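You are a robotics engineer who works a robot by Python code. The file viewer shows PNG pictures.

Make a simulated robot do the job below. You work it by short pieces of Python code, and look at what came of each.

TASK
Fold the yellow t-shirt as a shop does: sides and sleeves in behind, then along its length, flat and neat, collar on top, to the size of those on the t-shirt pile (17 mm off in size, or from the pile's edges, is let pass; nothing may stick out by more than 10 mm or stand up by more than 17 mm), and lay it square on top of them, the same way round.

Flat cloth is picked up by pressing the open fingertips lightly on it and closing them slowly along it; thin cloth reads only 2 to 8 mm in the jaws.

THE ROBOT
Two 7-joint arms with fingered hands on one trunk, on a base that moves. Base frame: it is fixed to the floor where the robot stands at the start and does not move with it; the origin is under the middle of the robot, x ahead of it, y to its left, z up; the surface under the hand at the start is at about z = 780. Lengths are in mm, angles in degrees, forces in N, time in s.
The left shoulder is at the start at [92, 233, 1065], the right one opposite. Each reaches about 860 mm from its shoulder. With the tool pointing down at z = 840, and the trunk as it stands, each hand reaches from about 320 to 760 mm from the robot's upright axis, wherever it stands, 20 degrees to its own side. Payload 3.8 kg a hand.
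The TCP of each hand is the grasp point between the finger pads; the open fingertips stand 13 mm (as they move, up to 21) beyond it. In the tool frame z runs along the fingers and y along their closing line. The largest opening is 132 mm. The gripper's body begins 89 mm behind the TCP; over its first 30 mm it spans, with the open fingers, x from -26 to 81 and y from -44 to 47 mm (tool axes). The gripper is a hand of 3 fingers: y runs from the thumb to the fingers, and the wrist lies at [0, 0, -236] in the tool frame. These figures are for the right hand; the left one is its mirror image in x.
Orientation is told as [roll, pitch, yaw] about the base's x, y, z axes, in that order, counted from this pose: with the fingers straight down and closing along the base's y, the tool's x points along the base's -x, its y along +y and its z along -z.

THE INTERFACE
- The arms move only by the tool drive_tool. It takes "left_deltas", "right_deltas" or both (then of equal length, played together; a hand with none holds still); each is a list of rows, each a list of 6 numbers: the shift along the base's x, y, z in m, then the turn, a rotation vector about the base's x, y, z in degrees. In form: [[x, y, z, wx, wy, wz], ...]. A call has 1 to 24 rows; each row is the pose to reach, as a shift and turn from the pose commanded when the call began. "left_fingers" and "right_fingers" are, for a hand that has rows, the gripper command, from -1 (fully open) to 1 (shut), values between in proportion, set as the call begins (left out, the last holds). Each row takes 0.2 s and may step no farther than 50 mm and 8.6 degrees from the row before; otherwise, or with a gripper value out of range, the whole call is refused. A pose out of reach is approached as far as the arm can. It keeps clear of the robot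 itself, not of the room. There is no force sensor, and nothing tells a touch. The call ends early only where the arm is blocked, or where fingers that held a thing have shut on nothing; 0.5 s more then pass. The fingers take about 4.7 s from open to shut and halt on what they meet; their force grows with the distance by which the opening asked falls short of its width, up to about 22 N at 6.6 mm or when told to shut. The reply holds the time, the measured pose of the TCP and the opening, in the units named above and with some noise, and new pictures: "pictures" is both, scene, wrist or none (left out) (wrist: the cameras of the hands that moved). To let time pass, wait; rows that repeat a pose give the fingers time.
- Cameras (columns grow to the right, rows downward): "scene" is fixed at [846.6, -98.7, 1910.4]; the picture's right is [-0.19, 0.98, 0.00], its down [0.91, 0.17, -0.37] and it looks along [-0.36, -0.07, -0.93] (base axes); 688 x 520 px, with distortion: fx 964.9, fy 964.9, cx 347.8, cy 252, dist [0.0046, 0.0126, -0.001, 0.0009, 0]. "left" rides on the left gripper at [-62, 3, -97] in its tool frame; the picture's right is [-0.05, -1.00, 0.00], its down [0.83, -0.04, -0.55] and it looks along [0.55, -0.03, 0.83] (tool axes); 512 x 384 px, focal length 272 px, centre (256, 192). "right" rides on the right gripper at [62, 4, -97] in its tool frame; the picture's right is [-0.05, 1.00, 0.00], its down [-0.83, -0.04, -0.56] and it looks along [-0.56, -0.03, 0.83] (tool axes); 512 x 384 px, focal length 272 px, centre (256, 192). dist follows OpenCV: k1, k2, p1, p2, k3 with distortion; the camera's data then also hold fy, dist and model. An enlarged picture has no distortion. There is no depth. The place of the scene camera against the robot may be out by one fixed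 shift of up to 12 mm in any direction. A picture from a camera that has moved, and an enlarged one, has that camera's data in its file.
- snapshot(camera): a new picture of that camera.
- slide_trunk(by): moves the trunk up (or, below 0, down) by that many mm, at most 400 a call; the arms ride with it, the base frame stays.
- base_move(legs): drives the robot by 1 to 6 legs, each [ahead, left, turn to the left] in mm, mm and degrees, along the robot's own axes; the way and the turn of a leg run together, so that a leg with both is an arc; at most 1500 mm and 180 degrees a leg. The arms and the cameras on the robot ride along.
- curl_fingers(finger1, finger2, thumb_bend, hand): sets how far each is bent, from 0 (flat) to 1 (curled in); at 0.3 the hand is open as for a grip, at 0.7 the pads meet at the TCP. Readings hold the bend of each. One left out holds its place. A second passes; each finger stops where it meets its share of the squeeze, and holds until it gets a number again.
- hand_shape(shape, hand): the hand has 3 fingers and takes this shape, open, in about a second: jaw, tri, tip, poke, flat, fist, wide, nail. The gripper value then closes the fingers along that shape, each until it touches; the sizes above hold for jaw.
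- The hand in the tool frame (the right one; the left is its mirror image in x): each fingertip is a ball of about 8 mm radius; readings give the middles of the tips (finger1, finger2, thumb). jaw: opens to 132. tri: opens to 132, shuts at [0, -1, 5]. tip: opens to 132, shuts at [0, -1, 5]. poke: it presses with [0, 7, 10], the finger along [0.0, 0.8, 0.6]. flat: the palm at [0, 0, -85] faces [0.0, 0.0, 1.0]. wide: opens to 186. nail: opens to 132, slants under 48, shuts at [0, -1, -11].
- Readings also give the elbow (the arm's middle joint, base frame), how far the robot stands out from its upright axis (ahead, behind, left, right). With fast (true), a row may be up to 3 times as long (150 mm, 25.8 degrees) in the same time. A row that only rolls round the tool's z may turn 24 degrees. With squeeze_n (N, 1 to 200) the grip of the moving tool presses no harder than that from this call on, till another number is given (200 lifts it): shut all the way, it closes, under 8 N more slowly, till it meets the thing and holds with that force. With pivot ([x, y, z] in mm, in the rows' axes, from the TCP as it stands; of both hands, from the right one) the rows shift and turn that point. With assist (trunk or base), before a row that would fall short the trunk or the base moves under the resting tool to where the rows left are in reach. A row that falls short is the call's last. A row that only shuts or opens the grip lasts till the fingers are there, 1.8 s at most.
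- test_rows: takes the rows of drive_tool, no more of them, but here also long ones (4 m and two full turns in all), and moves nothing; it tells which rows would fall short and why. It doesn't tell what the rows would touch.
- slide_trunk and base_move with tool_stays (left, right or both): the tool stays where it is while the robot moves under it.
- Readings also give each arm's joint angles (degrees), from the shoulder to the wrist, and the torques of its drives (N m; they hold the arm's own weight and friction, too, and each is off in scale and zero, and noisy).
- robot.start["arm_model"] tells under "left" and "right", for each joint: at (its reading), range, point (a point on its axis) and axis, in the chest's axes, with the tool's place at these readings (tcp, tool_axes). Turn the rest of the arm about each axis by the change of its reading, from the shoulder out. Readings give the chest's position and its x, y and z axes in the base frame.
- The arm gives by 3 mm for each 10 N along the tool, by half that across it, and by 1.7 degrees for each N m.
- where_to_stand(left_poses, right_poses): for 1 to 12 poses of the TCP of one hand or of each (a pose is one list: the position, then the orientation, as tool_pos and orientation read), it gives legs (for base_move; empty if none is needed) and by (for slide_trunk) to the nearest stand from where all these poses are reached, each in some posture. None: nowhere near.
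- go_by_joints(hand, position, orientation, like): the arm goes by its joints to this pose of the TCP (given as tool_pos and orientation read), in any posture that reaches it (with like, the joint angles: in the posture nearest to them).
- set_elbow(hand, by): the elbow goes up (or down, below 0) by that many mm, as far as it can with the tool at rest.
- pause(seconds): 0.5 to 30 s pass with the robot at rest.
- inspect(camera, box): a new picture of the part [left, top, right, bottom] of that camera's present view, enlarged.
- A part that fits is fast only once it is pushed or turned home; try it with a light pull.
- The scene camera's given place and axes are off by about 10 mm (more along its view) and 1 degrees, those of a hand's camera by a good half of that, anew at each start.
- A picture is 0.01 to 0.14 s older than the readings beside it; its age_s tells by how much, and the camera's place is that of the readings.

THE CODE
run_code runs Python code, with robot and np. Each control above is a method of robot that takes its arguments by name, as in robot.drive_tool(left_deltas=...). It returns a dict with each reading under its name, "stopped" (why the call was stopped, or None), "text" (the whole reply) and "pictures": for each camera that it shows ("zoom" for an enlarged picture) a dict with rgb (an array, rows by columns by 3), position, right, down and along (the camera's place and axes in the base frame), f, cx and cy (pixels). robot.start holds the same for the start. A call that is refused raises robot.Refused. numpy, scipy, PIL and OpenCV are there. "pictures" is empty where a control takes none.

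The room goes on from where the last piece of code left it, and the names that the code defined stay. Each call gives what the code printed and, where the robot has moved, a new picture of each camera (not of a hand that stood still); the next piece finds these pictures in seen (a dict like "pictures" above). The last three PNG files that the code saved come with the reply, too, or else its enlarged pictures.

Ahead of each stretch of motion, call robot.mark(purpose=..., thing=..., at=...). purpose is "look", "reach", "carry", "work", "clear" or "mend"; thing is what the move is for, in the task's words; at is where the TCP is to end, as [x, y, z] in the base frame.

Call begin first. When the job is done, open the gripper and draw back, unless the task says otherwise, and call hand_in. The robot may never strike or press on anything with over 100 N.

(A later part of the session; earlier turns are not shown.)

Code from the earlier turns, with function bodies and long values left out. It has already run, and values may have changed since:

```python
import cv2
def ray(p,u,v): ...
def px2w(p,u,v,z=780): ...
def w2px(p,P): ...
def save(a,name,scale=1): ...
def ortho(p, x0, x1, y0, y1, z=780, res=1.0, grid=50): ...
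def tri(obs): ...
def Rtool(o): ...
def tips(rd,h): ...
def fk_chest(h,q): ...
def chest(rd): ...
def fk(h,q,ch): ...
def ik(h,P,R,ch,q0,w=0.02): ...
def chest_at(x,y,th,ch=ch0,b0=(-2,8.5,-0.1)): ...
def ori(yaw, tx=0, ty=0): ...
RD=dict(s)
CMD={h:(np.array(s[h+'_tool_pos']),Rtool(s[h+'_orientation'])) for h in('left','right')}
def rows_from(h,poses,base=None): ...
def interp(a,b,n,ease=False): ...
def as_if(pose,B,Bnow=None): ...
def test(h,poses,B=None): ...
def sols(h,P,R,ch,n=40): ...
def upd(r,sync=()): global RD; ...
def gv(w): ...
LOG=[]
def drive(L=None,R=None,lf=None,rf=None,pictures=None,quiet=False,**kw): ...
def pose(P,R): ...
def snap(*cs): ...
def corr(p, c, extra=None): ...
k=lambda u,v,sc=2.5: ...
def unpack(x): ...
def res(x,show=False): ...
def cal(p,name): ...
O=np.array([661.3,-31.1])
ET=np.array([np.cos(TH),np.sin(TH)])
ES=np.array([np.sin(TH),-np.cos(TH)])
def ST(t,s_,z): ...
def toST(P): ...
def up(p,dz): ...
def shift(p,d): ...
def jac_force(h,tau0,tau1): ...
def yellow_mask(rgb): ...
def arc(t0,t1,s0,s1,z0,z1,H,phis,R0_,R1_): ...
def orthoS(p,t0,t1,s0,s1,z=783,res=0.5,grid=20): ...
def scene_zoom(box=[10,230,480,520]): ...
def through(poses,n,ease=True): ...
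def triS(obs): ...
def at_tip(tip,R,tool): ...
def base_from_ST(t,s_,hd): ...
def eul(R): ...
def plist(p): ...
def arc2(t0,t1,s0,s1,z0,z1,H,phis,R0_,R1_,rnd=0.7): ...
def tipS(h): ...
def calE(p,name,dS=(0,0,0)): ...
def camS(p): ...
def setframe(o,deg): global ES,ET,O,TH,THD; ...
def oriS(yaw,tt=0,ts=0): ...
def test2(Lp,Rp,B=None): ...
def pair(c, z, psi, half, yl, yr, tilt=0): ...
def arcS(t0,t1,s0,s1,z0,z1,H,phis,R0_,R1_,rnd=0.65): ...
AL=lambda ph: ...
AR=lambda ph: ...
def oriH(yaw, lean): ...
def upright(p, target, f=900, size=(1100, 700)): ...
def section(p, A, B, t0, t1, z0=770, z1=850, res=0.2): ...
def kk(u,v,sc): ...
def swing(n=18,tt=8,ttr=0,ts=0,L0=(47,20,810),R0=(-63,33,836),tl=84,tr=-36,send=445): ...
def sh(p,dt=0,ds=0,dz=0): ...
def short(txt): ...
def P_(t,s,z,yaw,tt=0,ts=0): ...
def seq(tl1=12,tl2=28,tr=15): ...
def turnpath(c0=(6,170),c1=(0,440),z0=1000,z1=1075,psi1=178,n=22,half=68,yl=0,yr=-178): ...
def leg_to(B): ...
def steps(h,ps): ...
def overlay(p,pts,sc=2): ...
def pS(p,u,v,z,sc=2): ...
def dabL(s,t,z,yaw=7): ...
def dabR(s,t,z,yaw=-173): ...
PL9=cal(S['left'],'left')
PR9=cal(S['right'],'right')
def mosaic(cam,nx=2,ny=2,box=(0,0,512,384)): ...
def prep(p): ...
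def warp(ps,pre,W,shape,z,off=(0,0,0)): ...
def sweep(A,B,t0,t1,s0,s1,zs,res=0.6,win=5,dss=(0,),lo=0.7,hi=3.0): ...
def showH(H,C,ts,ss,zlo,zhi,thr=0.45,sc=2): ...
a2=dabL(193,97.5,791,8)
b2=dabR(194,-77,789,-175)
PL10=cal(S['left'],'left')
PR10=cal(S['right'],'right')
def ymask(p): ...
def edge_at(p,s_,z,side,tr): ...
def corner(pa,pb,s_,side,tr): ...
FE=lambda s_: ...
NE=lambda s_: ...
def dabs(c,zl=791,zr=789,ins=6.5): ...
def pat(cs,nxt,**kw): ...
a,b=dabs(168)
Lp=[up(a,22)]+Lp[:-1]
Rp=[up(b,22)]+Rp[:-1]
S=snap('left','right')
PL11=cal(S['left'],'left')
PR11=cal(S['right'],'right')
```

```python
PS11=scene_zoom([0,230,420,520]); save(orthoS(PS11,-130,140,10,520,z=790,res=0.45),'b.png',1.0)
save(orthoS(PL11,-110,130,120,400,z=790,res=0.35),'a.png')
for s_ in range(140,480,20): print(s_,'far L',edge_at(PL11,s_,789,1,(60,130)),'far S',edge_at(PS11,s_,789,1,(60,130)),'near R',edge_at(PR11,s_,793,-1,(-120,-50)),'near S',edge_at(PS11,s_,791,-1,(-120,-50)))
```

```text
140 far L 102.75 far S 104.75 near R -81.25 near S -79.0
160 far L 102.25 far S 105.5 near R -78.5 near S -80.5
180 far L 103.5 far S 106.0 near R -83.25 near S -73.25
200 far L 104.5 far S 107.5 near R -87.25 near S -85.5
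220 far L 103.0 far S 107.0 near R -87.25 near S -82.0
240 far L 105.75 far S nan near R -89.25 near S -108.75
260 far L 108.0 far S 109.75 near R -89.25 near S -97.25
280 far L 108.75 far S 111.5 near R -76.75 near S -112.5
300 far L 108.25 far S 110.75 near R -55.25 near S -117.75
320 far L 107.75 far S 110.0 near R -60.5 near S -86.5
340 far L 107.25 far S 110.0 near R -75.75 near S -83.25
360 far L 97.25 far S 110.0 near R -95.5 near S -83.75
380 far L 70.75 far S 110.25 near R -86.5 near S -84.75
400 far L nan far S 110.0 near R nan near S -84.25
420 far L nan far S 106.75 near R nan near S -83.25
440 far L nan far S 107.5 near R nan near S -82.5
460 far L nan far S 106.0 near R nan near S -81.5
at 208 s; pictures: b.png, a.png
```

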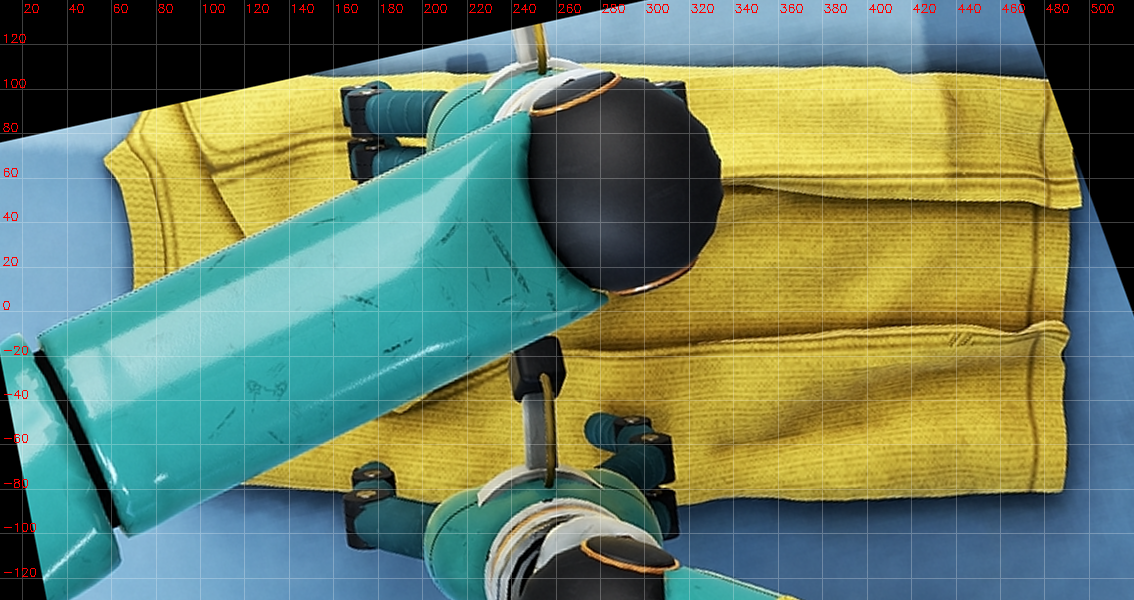

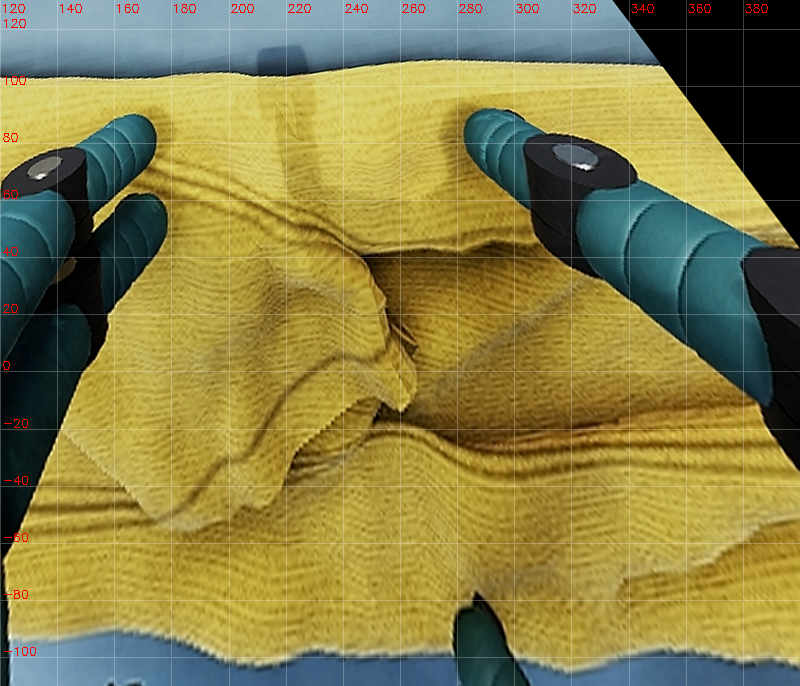

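```python
def tl(t,z,s_=322): return P_(t,s_,z+4.8,2)
Lp=through([CMD['left'],tl(78,822,290),tl(70,812),tl(70,795)],7)+[tl(69,795),tl(65,795),tl(60,795),tl(55,795),tl(53,795)]
Rp=interp(CMD['right'],P_(-76,322,835,-177),6,True)
print(short(test2(Lp,Rp+[Rp[-1]]*6)))
robot.mark(purpose='mend',thing='far side flap of the yellow t-shirt (draw it in)',at=list(map(float,Lp[-1][0])))
r=drive(L=Lp,R=Rp)
print(tipS('left'))
S=snap('left','right'); PL12=cal(S['left'],'left'); PR12=cal(S['right'],'right')
save(S['left']['rgb'],'l.png',2)
PS12=scene_zoom([0,230,420,520]); save(orthoS(PS12,-130,140,10,520,z=790,res=0.45),'b.png',1.0)
for s_ in range(180,460,20): print(s_,'far L',edge_at(PL12,s_,789,1,(60,130)),'far S',edge_at(PS12,s_,789,1,(60,130)),'near R',edge_at(PR12,s_,793,-1,(-120,-50)))
```

```text
every row is in reach
left t 210.4 pos [698.1, -382.7, 799.8] err [ 0.2 -0.5  0. ] ori [0.2, 0.0, 0.9] w 83.5 tips [[-11.6, 50.5, 5.0], [12.1, 49.8, 5.5], [0.5, -51.5, 4.1]] 
   q [99.0, 41.2, -79.2, 87.6, -95.2, 80.7, -10.9] tau [10.15, 5.78, 5.49, 2.33, 0.11, 0.12, -0.07]
right t 210.4 pos [568.3, -379.4, 834.9] err [-0.6  0.3 -0.1] ori [0.0, 0.1, -177.8] w 85.0 tips [[11.5, 50.2, 5.2], [-11.9, 50.2, 5.8], [-0.1, -51.1, 5.3]] 
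   q [139.1, 25.5, -118.4, 104.8, 114.1, -46.1, 167.4] tau [17.42, 7.23, 4.49, -3.04, 0.06, -0.09, -0.05]
[array([ 63., 272., 795.]), array([ 39., 273., 794.]), array([ 55., 374., 796.])]
180 far L nan far S 104.0 near R -83.75
200 far L nan far S 103.0 near R -87.5
220 far L 85.75 far S 101.0 near R -87.5
240 far L 96.0 far S 99.25 near R -89.25
260 far L 95.5 far S 99.0 near R -90.5
280 far L 95.75 far S 98.75 near R -90.5
300 far L 96.5 far S 99.25 near R -90.5
320 far L 97.0 far S 99.75 near R -88.75
340 far L 96.75 far S 99.75 near R -84.5
360 far L 98.0 far S 116.75 near R -85.75
380 far L 100.25 far S 102.5 near R -68.0
400 far L 100.25 far S 102.5 near R -72.5
420 far L 81.5 far S 103.25 near R -79.5
440 far L nan far S 103.25 near R -81.5
at 210 s; pictures: scene, right, left, l.png, b.png
```

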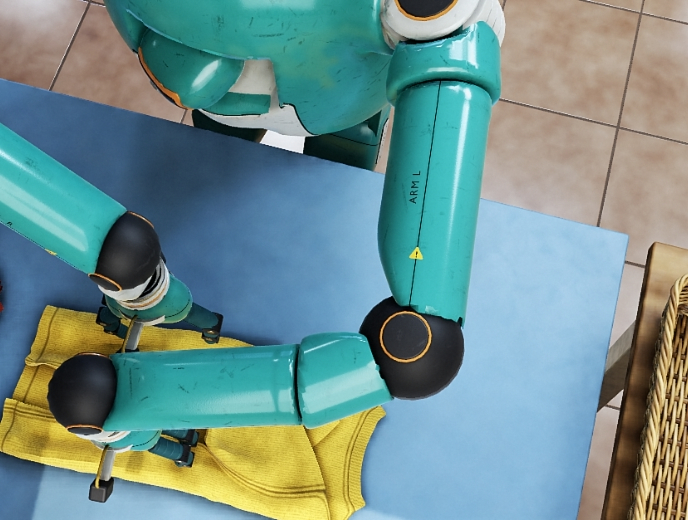

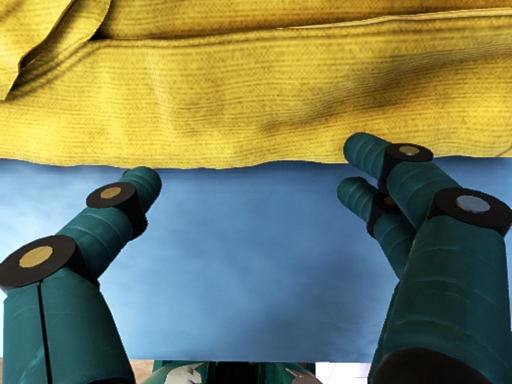

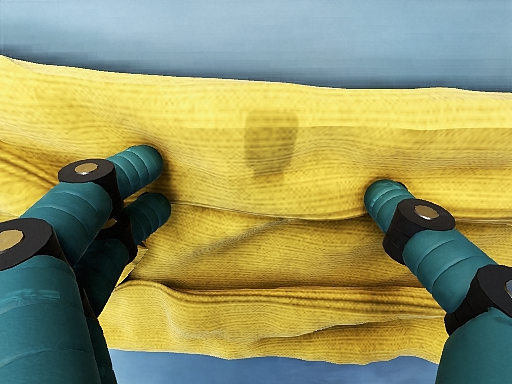

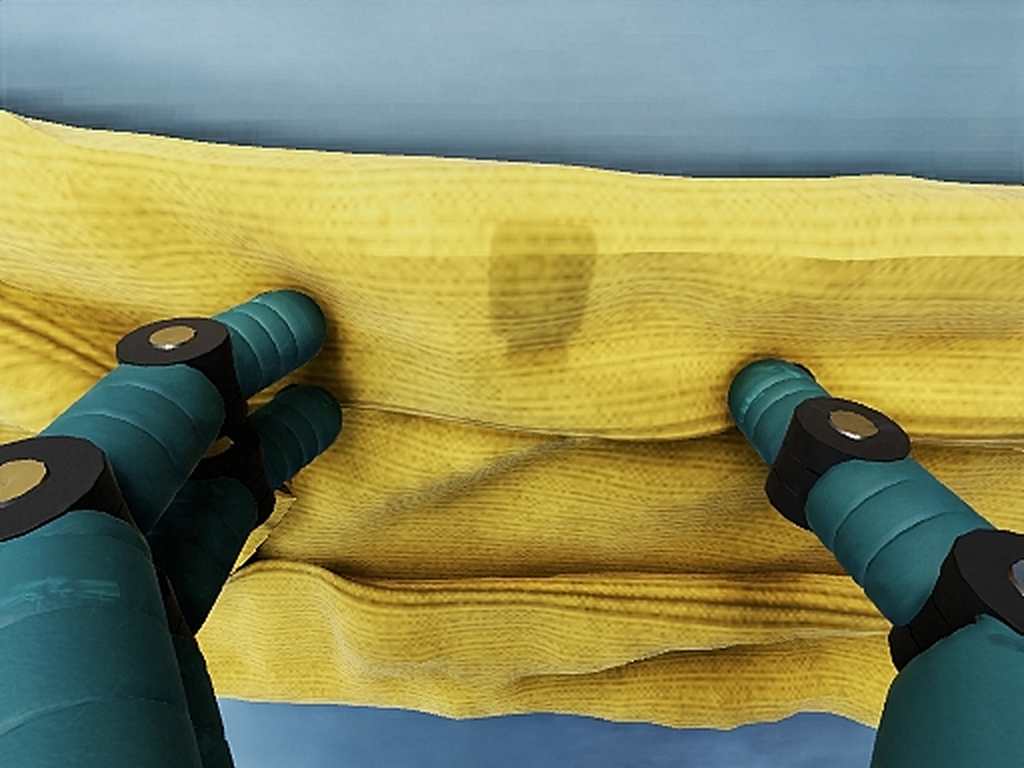

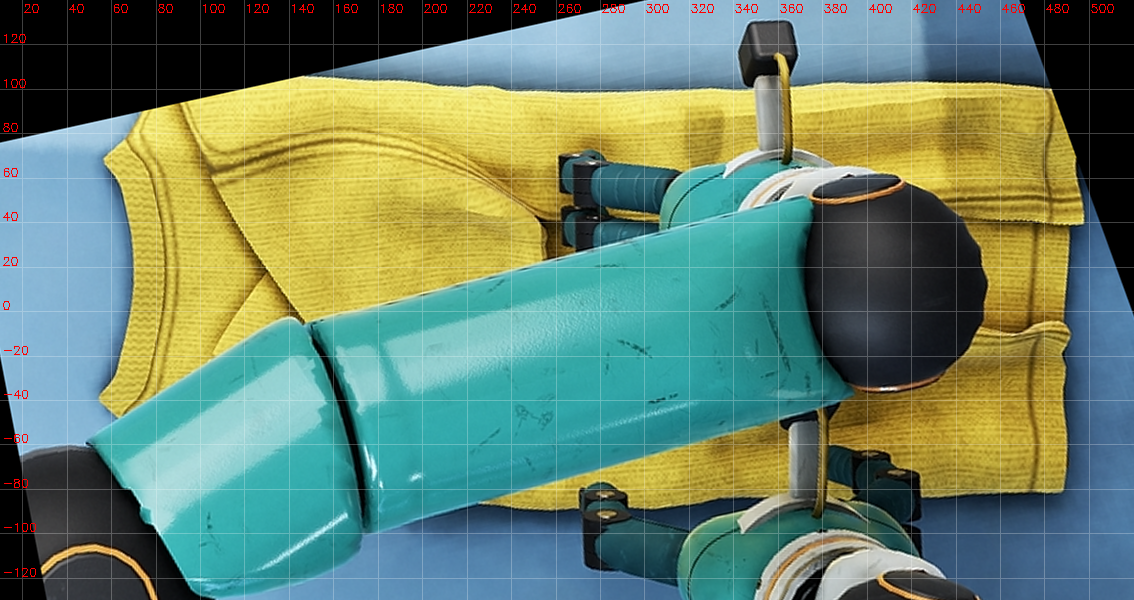

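```python
def tr_(t,z,s_=284): return P_(t,s_,z+4.8,-177)
Lp=[tl(53,802),tl(54,816),tl(58,834,330)]+through([tl(58,834,330),P_(74,400,858,1,1),P_(78,464,850,0,2)],7)
Rp=[CMD['right']]*2+through([CMD['right'],tr_(-60,824,300),tr_(-53,810),tr_(-53,793.5)],6)+[tr_(-52,793.5),tr_(-48,793.5),tr_(-44,793.5),tr_(-42,793.5),tr_(-42,793.5),tr_(-42,801),tr_(-43,816),tr_(-45,834,290)]
print(short(test2(Lp+[Lp[-1]]*(len(Rp)-len(Lp)),Rp)))
robot.mark(purpose='mend',thing='near side flap of the yellow t-shirt (draw it in)',at=list(map(float,tr_(-42,793.5)[0])))
r=drive(L=Lp,R=Rp,lf=gv(40))
S=snap('left','right'); PL13=cal(S['left'],'left'); PR13=cal(S['right'],'right')
save(S['left']['rgb'],'l.png',2); save(S['right']['rgb'],'r.png',2)
PS13=scene_zoom([0,230,420,520]); save(orthoS(PS13,-130,140,10,520,z=790,res=0.45),'b.png',1.0)
for s_ in range(160,490,20): print(s_,'far L',edge_at(PL13,s_,789,1,(60,130)),'far S',edge_at(PS13,s_,789,1,(60,130)),'near R',edge_at(PR13,s_,793,-1,(-120,-50)))
```

```text
right hand would fall short: row 15, 16 (row 15: the arm would meet the other arm; short by 15.0 mm and 0.0 degrees; another posture of the arm reaches the last pose; )
left t 215.3 pos [720.0, -524.8, 850.3] err [-0.2 -0.2  0.3] ori [0.1, -1.9, -1.1] w 40.0 tips [[-11.8, 27.9, 5.6], [12.0, 28.0, 5.1], [-0.4, -29.0, 4.3]] 
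   q [112.8, 16.9, -83.1, 54.5, -86.6, 82.0, -19.6] tau [11.6, 6.41, 4.57, 1.6, -0.07, 0.06, -0.08]
right t 215.3 pos [604.1, -342.7, 806.0] err [  3.6   5.6 -32.8] ori [-0.2, 0.0, -178.0] w 84.8 tips [[11.5, 50.2, 5.2], [-11.9, 50.2, 5.8], [-0.1, -51.1, 5.3]] 
   q [93.0, 19.3, -66.6, 90.7, 71.7, -95.6, 165.6] tau [18.88, 4.52, 5.98, 1.88, 0.07, -0.15, -0.02]
160 far L nan far S 106.0 near R -101.25
180 far L nan far S 105.5 near R -75.0
200 far L nan far S 105.75 near R -54.75
220 far L nan far S 105.0 near R -88.75
240 far L nan far S 103.5 near R -89.25
260 far L nan far S 103.75 near R -89.25
280 far L nan far S 104.0 near R -87.25
300 far L 62.75 far S 104.5 near R -86.0
320 far L 102.25 far S 105.25 near R -84.25
340 far L 101.75 far S 105.25 near R -83.75
360 far L 102.0 far S 105.0 near R nan
380 far L 103.25 far S 105.5 near R nan
400 far L 102.5 far S 105.25 near R -64.0
420 far L 102.5 far S 105.0 near R -61.25
440 far L 100.75 far S 103.75 near R nan
460 far L 99.5 far S 102.5 near R nan
480 far L 99.0 far S 101.5 near R nan
at 215 s; pictures: scene, right, left, l.png, r.png, b.png
```

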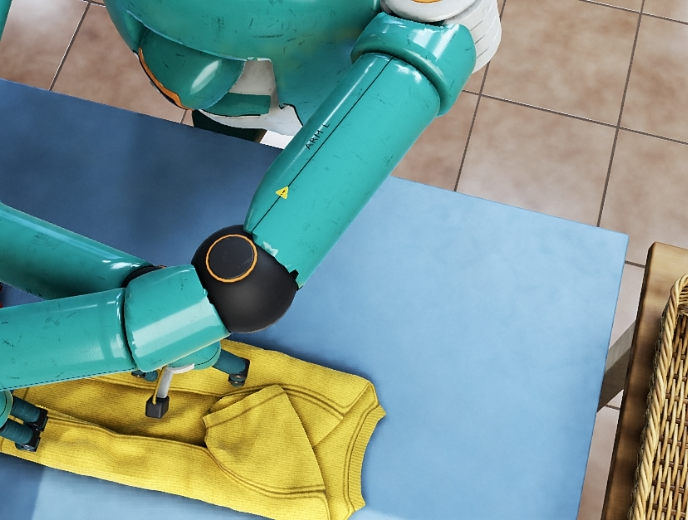

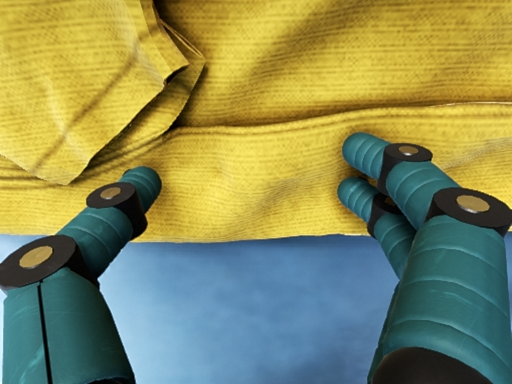

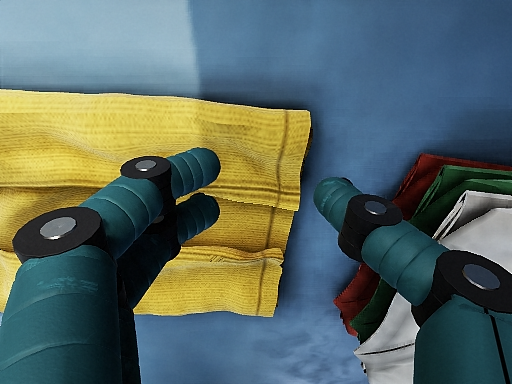

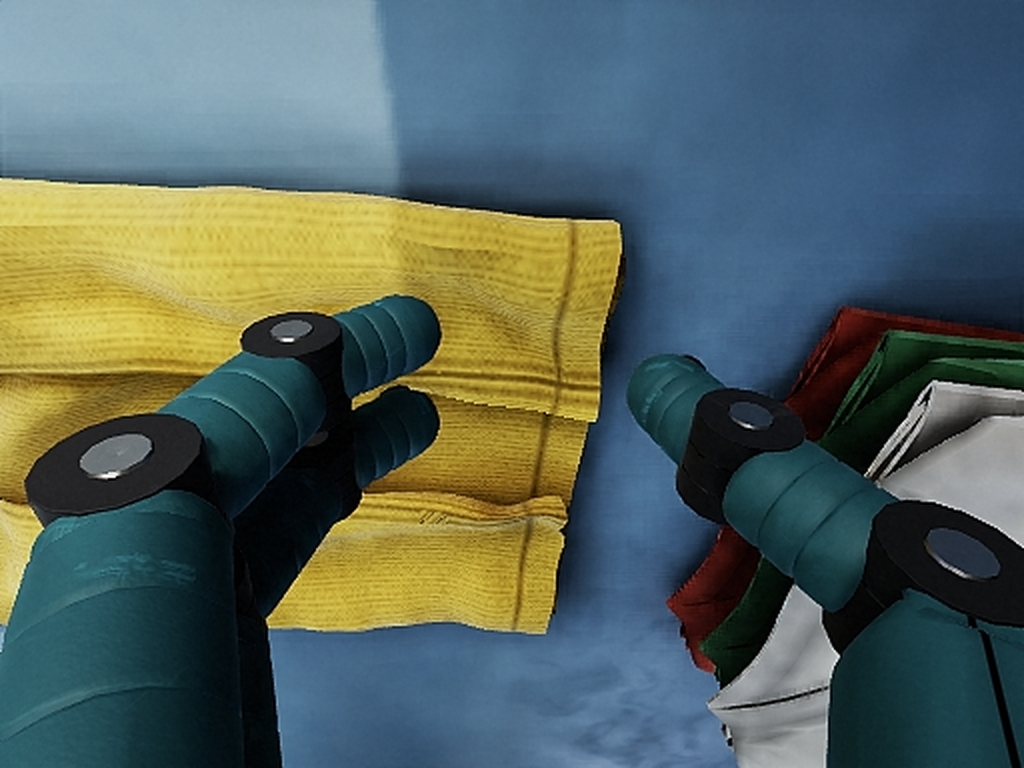

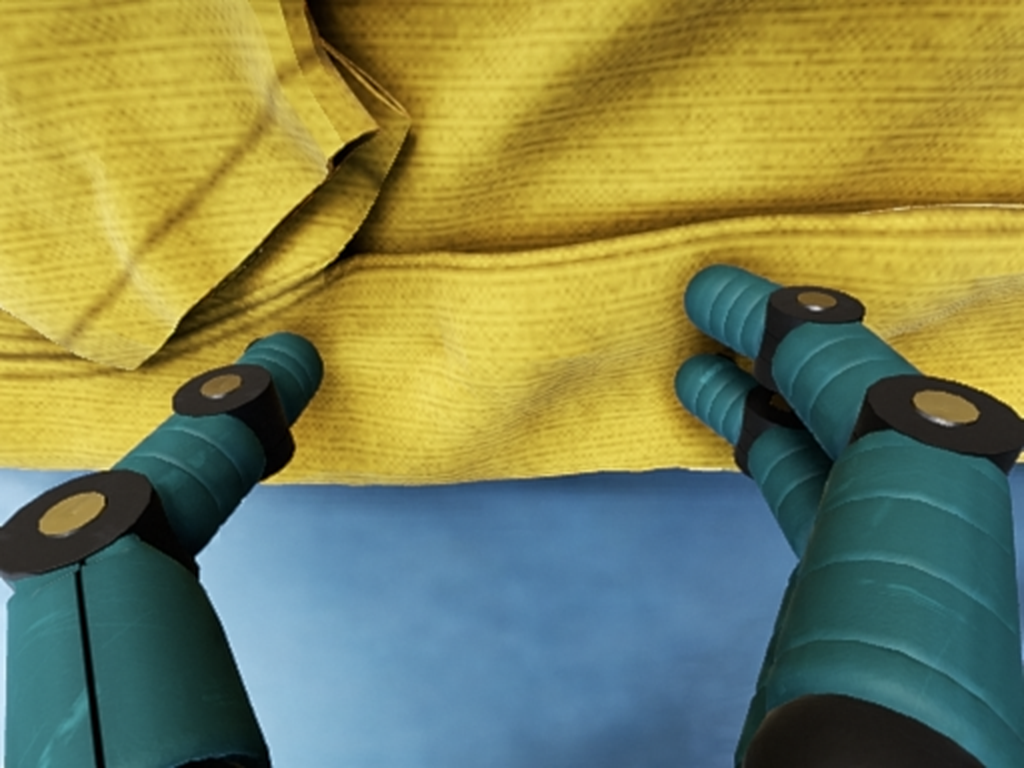

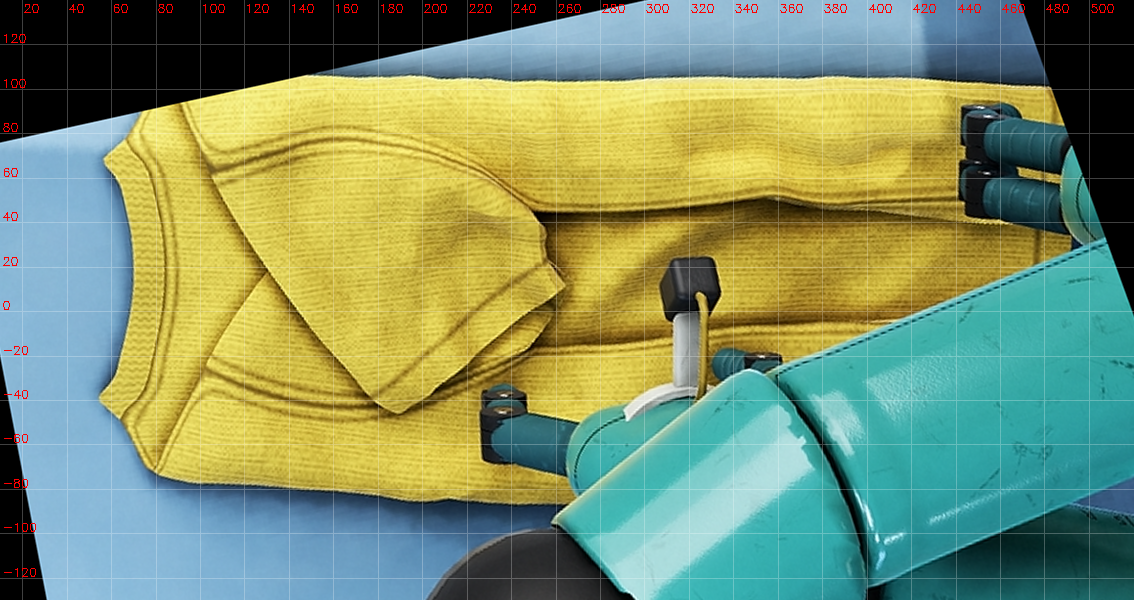

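```python
print(LOG[-1]['text'])
upd({},('right',))
print(RD['right_elbow'],toST(RD['right_elbow']),RD['left_elbow'],toST(RD['left_elbow']))
Lh=P_(78,466,850,0,2); Rh=P_(-55,470,846,-178)
for dz in (25,45):
    Lp=[up(Lh,dz*0.4),up(Lh,dz*0.8)]+[up(Lh,dz)]*6+[up(Lh,dz*0.6),up(Lh,dz*0.2),Lh]
    Rp=[up(CMD['right'],3),up(CMD['right'],12)]+through([up(CMD['right'],12),P_(-50,305,832,-177),P_(-58,400,842,-177),Rh],9)
    print(dz,short(test2(Lp,Rp)))
```

```text
time_s: 215.3
left_tool_pos: [720.0, -524.8, 850.3]
left_orientation: [0.1, -1.9, -1.1]
left_grip_width: 40.0
left_shape: jaw
left_bend: [0.58, 0.58, 0.58]
left_fingertips: [[-11.8, 27.9, 5.6], [12.0, 28.0, 5.1], [-0.4, -29.0, 4.3]]
left_joint angles: [112.8, 16.9, -83.1, 54.5, -86.6, 82.0, -19.6]
left_joint torques: [11.6, 6.41, 4.57, 1.6, -0.07, 0.06, -0.08]
left_elbow: [589.0, -254.9, 1122.1]
right_tool_pos: [604.1, -342.7, 806.0]
right_orientation: [-0.2, 0.0, -178.0]
right_grip_width: 84.8
right_shape: jaw
right_bend: [0.45, 0.44, 0.44]
right_fingertips: [[11.5, 50.2, 5.2], [-11.9, 50.2, 5.8], [-0.1, -51.1, 5.3]]
right_joint angles: [93.0, 19.3, -66.6, 90.7, 71.7, -95.6, 165.6]
right_joint torques: [18.88, 4.52, 5.98, 1.88, 0.07, -0.15, -0.02]
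right_elbow: [511.9, -627.0, 1021.1]
right hand out of reach, approached as far as the arm can: row 15 (row 15: the arm would meet the other arm; short by 15.0 mm and 0.0 degrees)
left joints allow a turn about the tool's z of: [0.0, -190.0]
right joints allow a turn about the tool's z of: [10.0, -340.0]
trunk travel left (down, up): [-414.0, 67.0]
robot x, y, heading: [173.0, -350.1, -10.1]
stands out: [650.0, 280.0, 310.0, 310.0]
chest position: [202.5, -355.3, 1116.0]
chest axes: [[0.914, -0.1628, -0.3717], [0.1754, 0.9845, 0.0], [0.3659, -0.0652, 0.9284]]
[511.9, -627.0, 1021.1] [-128.26842869  570.35461417] [589.0, -254.9, 1122.1] [-58.32600561 196.84306488]
25 every row is in reach
45 every row is in reach
at 215 s; pictures: scene
```

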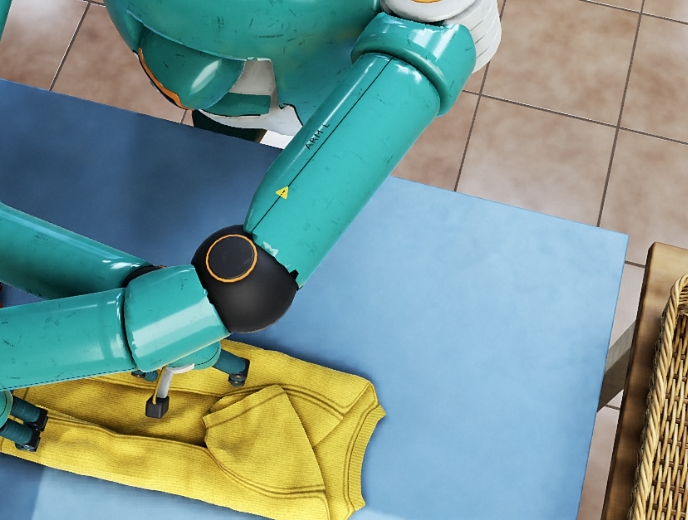

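```python
dz=35
Lp=[up(Lh,dz*0.4),up(Lh,dz*0.8)]+[up(Lh,dz)]*6+[up(Lh,dz*0.6),up(Lh,dz*0.2),Lh]
Rp=[up(CMD['right'],3),up(CMD['right'],14)]+through([up(CMD['right'],14),P_(-50,305,834,-177),P_(-58,400,844,-177),Rh],9)
tx=test2(Lp,Rp); print(short(tx))
if 'every row' in tx:
    robot.mark(purpose='reach',thing='hem of the yellow t-shirt',at=list(map(float,ST(-55,470,797))))
    r=drive(L=Lp,R=Rp,rf=gv(44))
    S=snap('left','right'); PL14=cal(S['left'],'left'); PR14=cal(S['right'],'right')
    save(orthoS(PL14,-110,130,380,540,z=790,res=0.3),'a.png');save(orthoS(PR14,-110,130,380,540,z=790,res=0.3),'c.png')
    PS14=scene_zoom([0,230,420,520]); save(orthoS(PS14,-130,140,10,520,z=790,res=0.45),'b.png',1.0)
    print(RD['right_elbow'])
```

```text
every row is in reach
left t 217.9 pos [720.2, -526.2, 850.2] err [0.1 0.4 0.2] ori [0.1, -1.9, -1.1] w 40.0 tips [[-11.8, 27.9, 5.6], [12.0, 28.0, 5.1], [-0.4, -29.0, 4.3]] 
   q [112.9, 16.4, -83.0, 53.9, -86.6, 82.2, -19.9] tau [11.82, 7.25, 4.16, 1.65, -0.02, -0.09, 0.0]
right t 217.9 pos [586.7, -528.2, 845.7] err [-0.4 -0.1 -0.3] ori [0.0, -0.1, -179.1] w 43.7 tips [[11.6, 31.0, 5.0], [-11.4, 28.4, 5.0], [-0.3, -30.8, 3.8]] 
   q [84.7, 49.8, -57.2, 113.4, 79.0, -98.5, 157.6] tau [16.8, 6.15, 5.54, 0.75, -0.08, -0.09, -0.07]
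[452.0, -791.9, 1044.0]
at 218 s; pictures: scene, right, a.png, c.png, b.png
```

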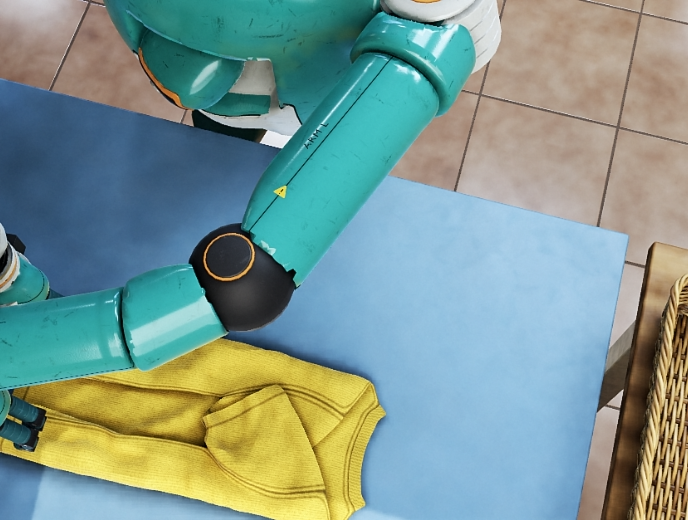

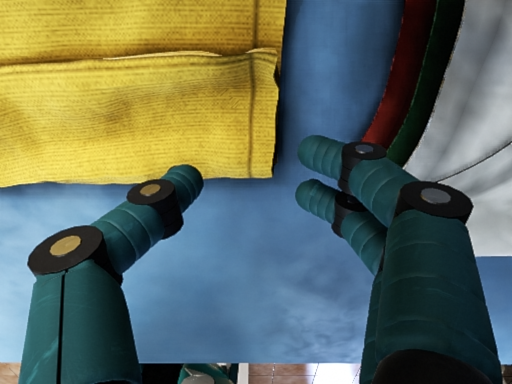

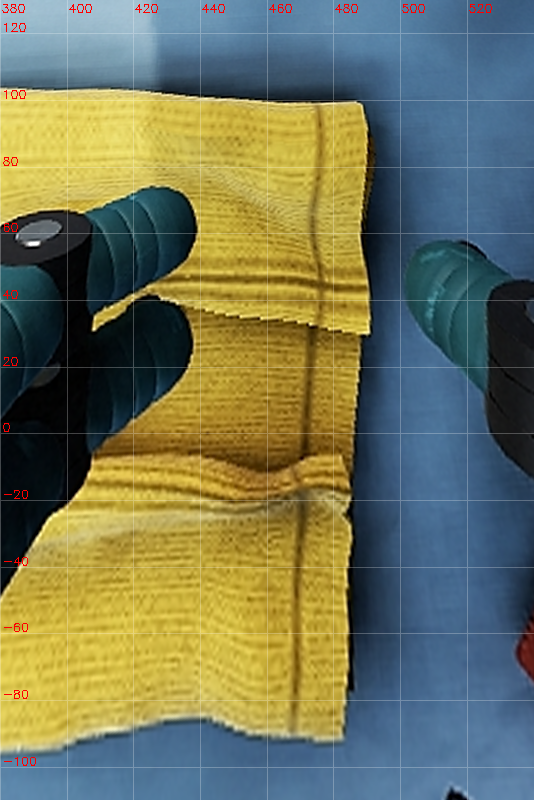

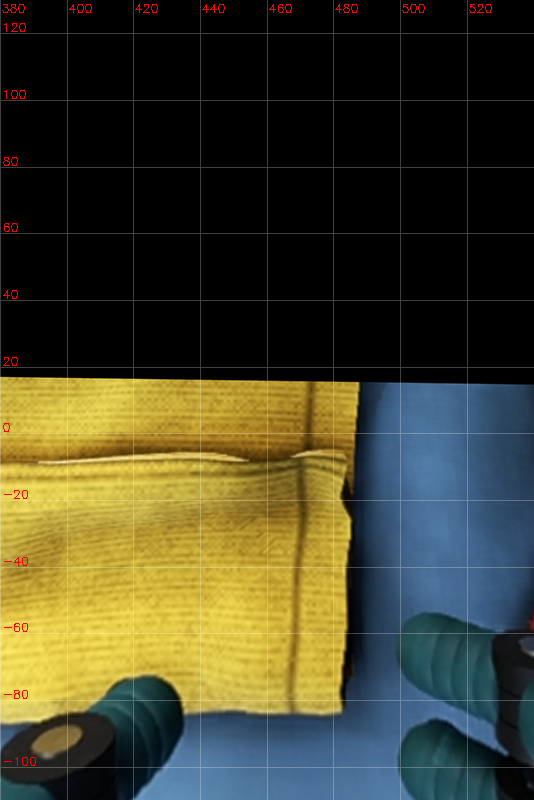

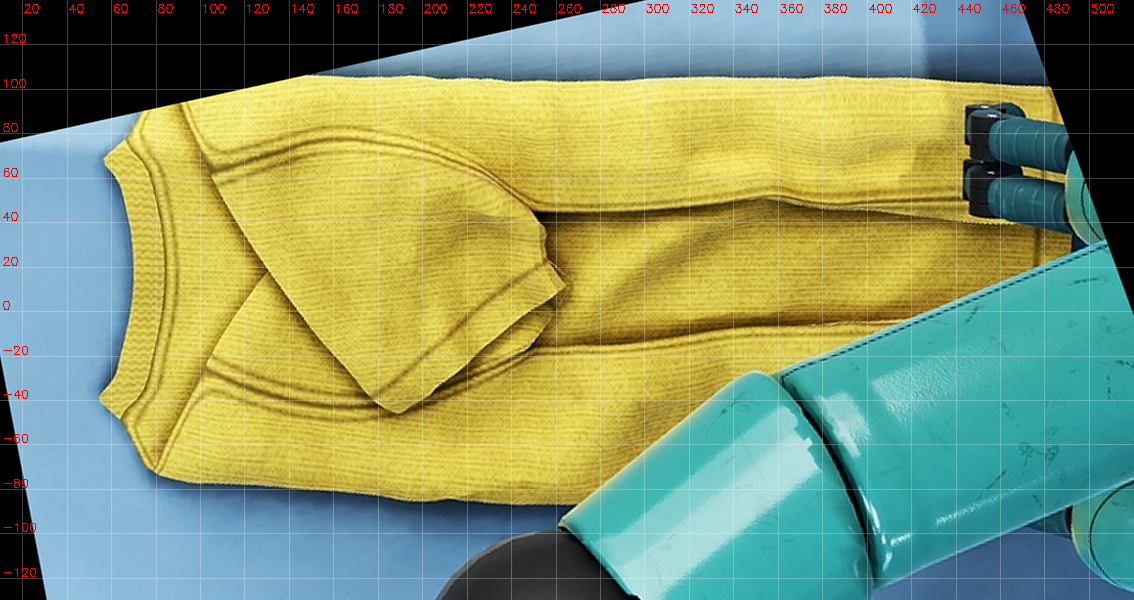

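```python
gl=P_(70,459,798.5,-1); gr=P_(-50,454.5,796,-178)
def foldpath(gl,gr,sL=141,sR=137,zE=824,H=140,n=22,tL=71,tR=-49):
    Lp=[];Rp=[]
    l0=np.r_[toST(gl[0]),gl[0][2]]; r0=np.r_[toST(gr[0]),gr[0][2]]
    for i in range(1,n+1):
        u=i/n; u=0.6*u+0.4*u*u*(3-2*u); ph=np.pi*u; w=(1-np.cos(ph))/2; w=0.85*w+0.15*u
        Lp.append(P_(l0[0]+(tL-l0[0])*u,l0[1]+(sL-l0[1])*w,l0[2]+(zE-l0[2])*u+(H-12)*np.sin(ph),-1+2*u,0,12*u))
        Rp.append(P_(r0[0]+(tR-r0[0])*u,r0[1]+(sR-r0[1])*w,r0[2]+(zE-r0[2])*u+(H-12)*np.sin(ph),-178+4*u,0,12*u))
    return Lp,Rp
Lf,Rf=foldpath(gl,gr)
tx=test2([gl]+Lf,[gr]+Rf); print(short(tx))
if 'every row' in tx:
    Lp=interp(CMD['left'],up(gl,16),3,True)+interp(up(gl,16),gl,4,True); Rp=interp(CMD['right'],up(gr,16),3,True)+interp(up(gr,16),gr,4,True)
    r=drive(L=Lp,R=Rp,rf=gv(40))
    print(tipS('left'),tipS('right'))
    a=robot.inspect(camera='left',box=[150,90,390,270])['pictures']['zoom']['rgb']; b=robot.inspect(camera='right',box=[130,80,370,260])['pictures']['zoom']['rgb']
    save(np.hstack([a,b]),'z1.png',1.4)
```

```text
every row is in reach
left t 219.7 pos [711.6, -519.7, 799.9] err [-0.7 -0.2  1.4] ori [0.0, 0.1, -2.1] w 40.0 tips [[-11.8, 27.9, 5.6], [12.0, 28.0, 5.1], [-0.4, -29.0, 4.3]] 
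   q [108.2, 15.4, -84.4, 53.2, -87.7, 78.9, -21.6] tau [10.92, 5.53, 3.83, 1.7, 0.09, 0.13, 0.05]
right t 219.7 pos [591.1, -512.4, 797.3] err [-1.3  0.3  1.3] ori [0.1, -0.1, -179.1] w 40.8 tips [[11.7, 27.6, 5.1], [-12.5, 28.3, 5.4], [0.5, -28.4, 4.0]] 
   q [81.5, 45.5, -60.9, 109.6, 72.8, -95.2, 157.0] tau [16.38, 4.89, 4.98, 0.7, 0.03, 0.1, -0.01]
[array([ 82., 432., 794.]), array([ 58., 431., 795.]), array([ 69., 488., 796.])] [array([-39., 481., 792.]), array([-63., 483., 792.]), array([-52., 426., 793.])]
at 220 s; pictures: scene, right, left, z1.png
```

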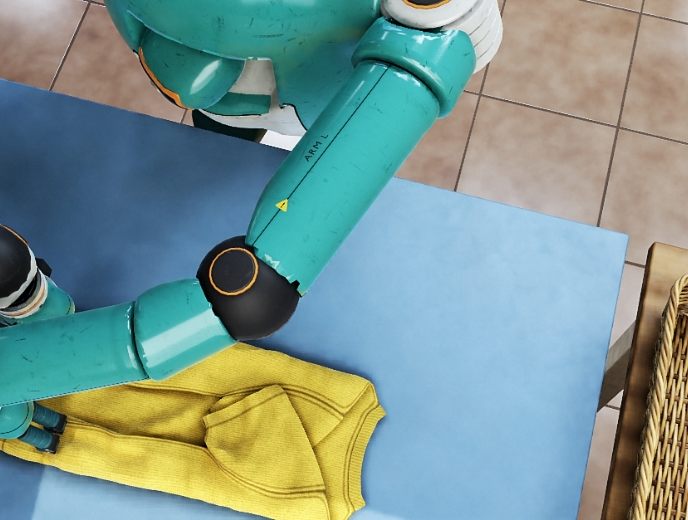

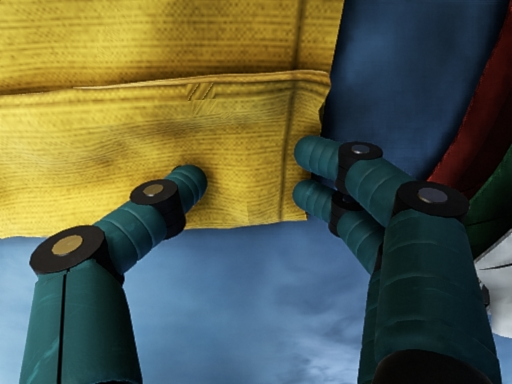

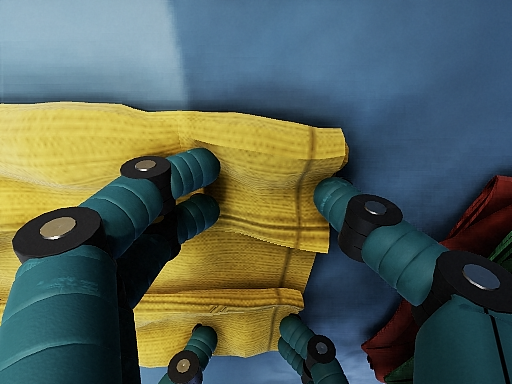

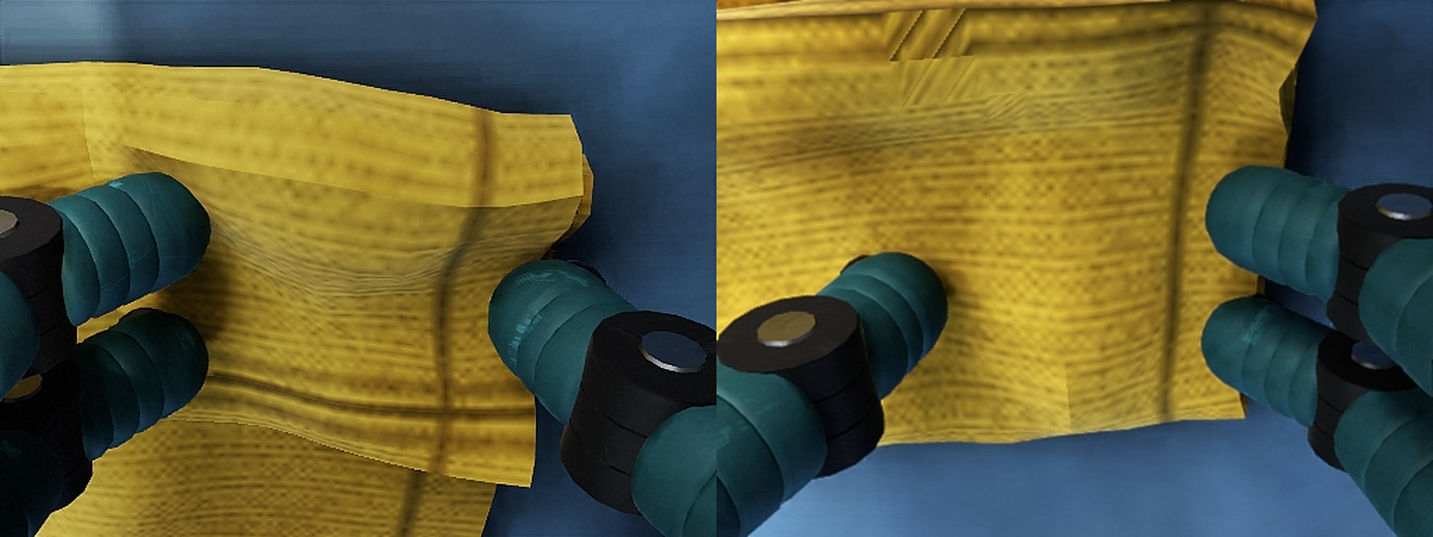

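```python
robot.mark(purpose='work',thing='yellow t-shirt, fold it along its length',at=list(map(float,Lf[-1][0])))
r=drive(L=[gl],R=[gr],lf=1,rf=1,squeeze_n=9)
a=robot.inspect(camera='left',box=[150,90,390,270])['pictures']['zoom']['rgb']; b=robot.inspect(camera='right',box=[130,80,370,260])['pictures']['zoom']['rgb']
save(np.hstack([a,b]),'z1.png',1.4)
r=drive(L=Lf[:3],R=Rf[:3])
S=snap('left','right'); save(S['left']['rgb'],'l.png',2); save(S['right']['rgb'],'r.png',2)
```

```text
left t 223.1 pos [711.4, -520.0, 800.2] err [-0.9 -0.5  1.7] ori [-0.1, 0.1, -2.2] w 0.0 tips [[-12.4, 7.1, 6.1], [12.4, 6.9, 5.0], [-0.3, -11.1, 5.5]] 
   q [108.2, 15.4, -84.4, 53.3, -87.6, 78.9, -21.6] tau [10.24, 6.0, 3.87, 1.88, -0.03, 0.0, -0.01]
right t 223.1 pos [591.5, -512.5, 797.8] err [-0.9  0.2  1.8] ori [0.0, 0.0, -179.2] w 0.0 tips [[12.5, 7.7, 6.2], [-11.9, 5.3, 5.7], [-0.5, -10.1, 5.8]] 
   q [81.5, 45.6, -60.8, 109.7, 72.8, -95.1, 156.9] tau [14.44, 5.42, 4.76, 1.23, 0.07, 0.15, -0.03]
left t 224.2 pos [712.1, -507.7, 842.5] err [-0.5  0.   1. ] ori [-1.2, -0.2, -2.1] w 0.0 tips [[-12.4, 7.1, 6.1], [12.4, 6.9, 5.0], [-0.3, -11.1, 5.5]] 
   q [110.8, 21.3, -82.6, 61.4, -86.3, 80.9, -18.8] tau [12.24, 6.14, 5.2, 1.58, 0.05, 0.15, -0.04]
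right t 224.2 pos [592.1, -501.0, 838.6] err [-0.6 -0.1 -0.6] ori [1.5, -0.2, -178.6] w 0.0 tips [[12.7, 6.7, 5.4], [-11.9, 5.3, 5.7], [0.4, -11.4, 3.8]] 
   q [86.8, 44.4, -59.9, 110.3, 77.2, -99.4, 159.6] tau [18.13, 5.61, 6.15, 0.9, 0.11, -0.2, -0.07]
at 224 s; pictures: scene, right, left, z1.png, l.png, r.png
```

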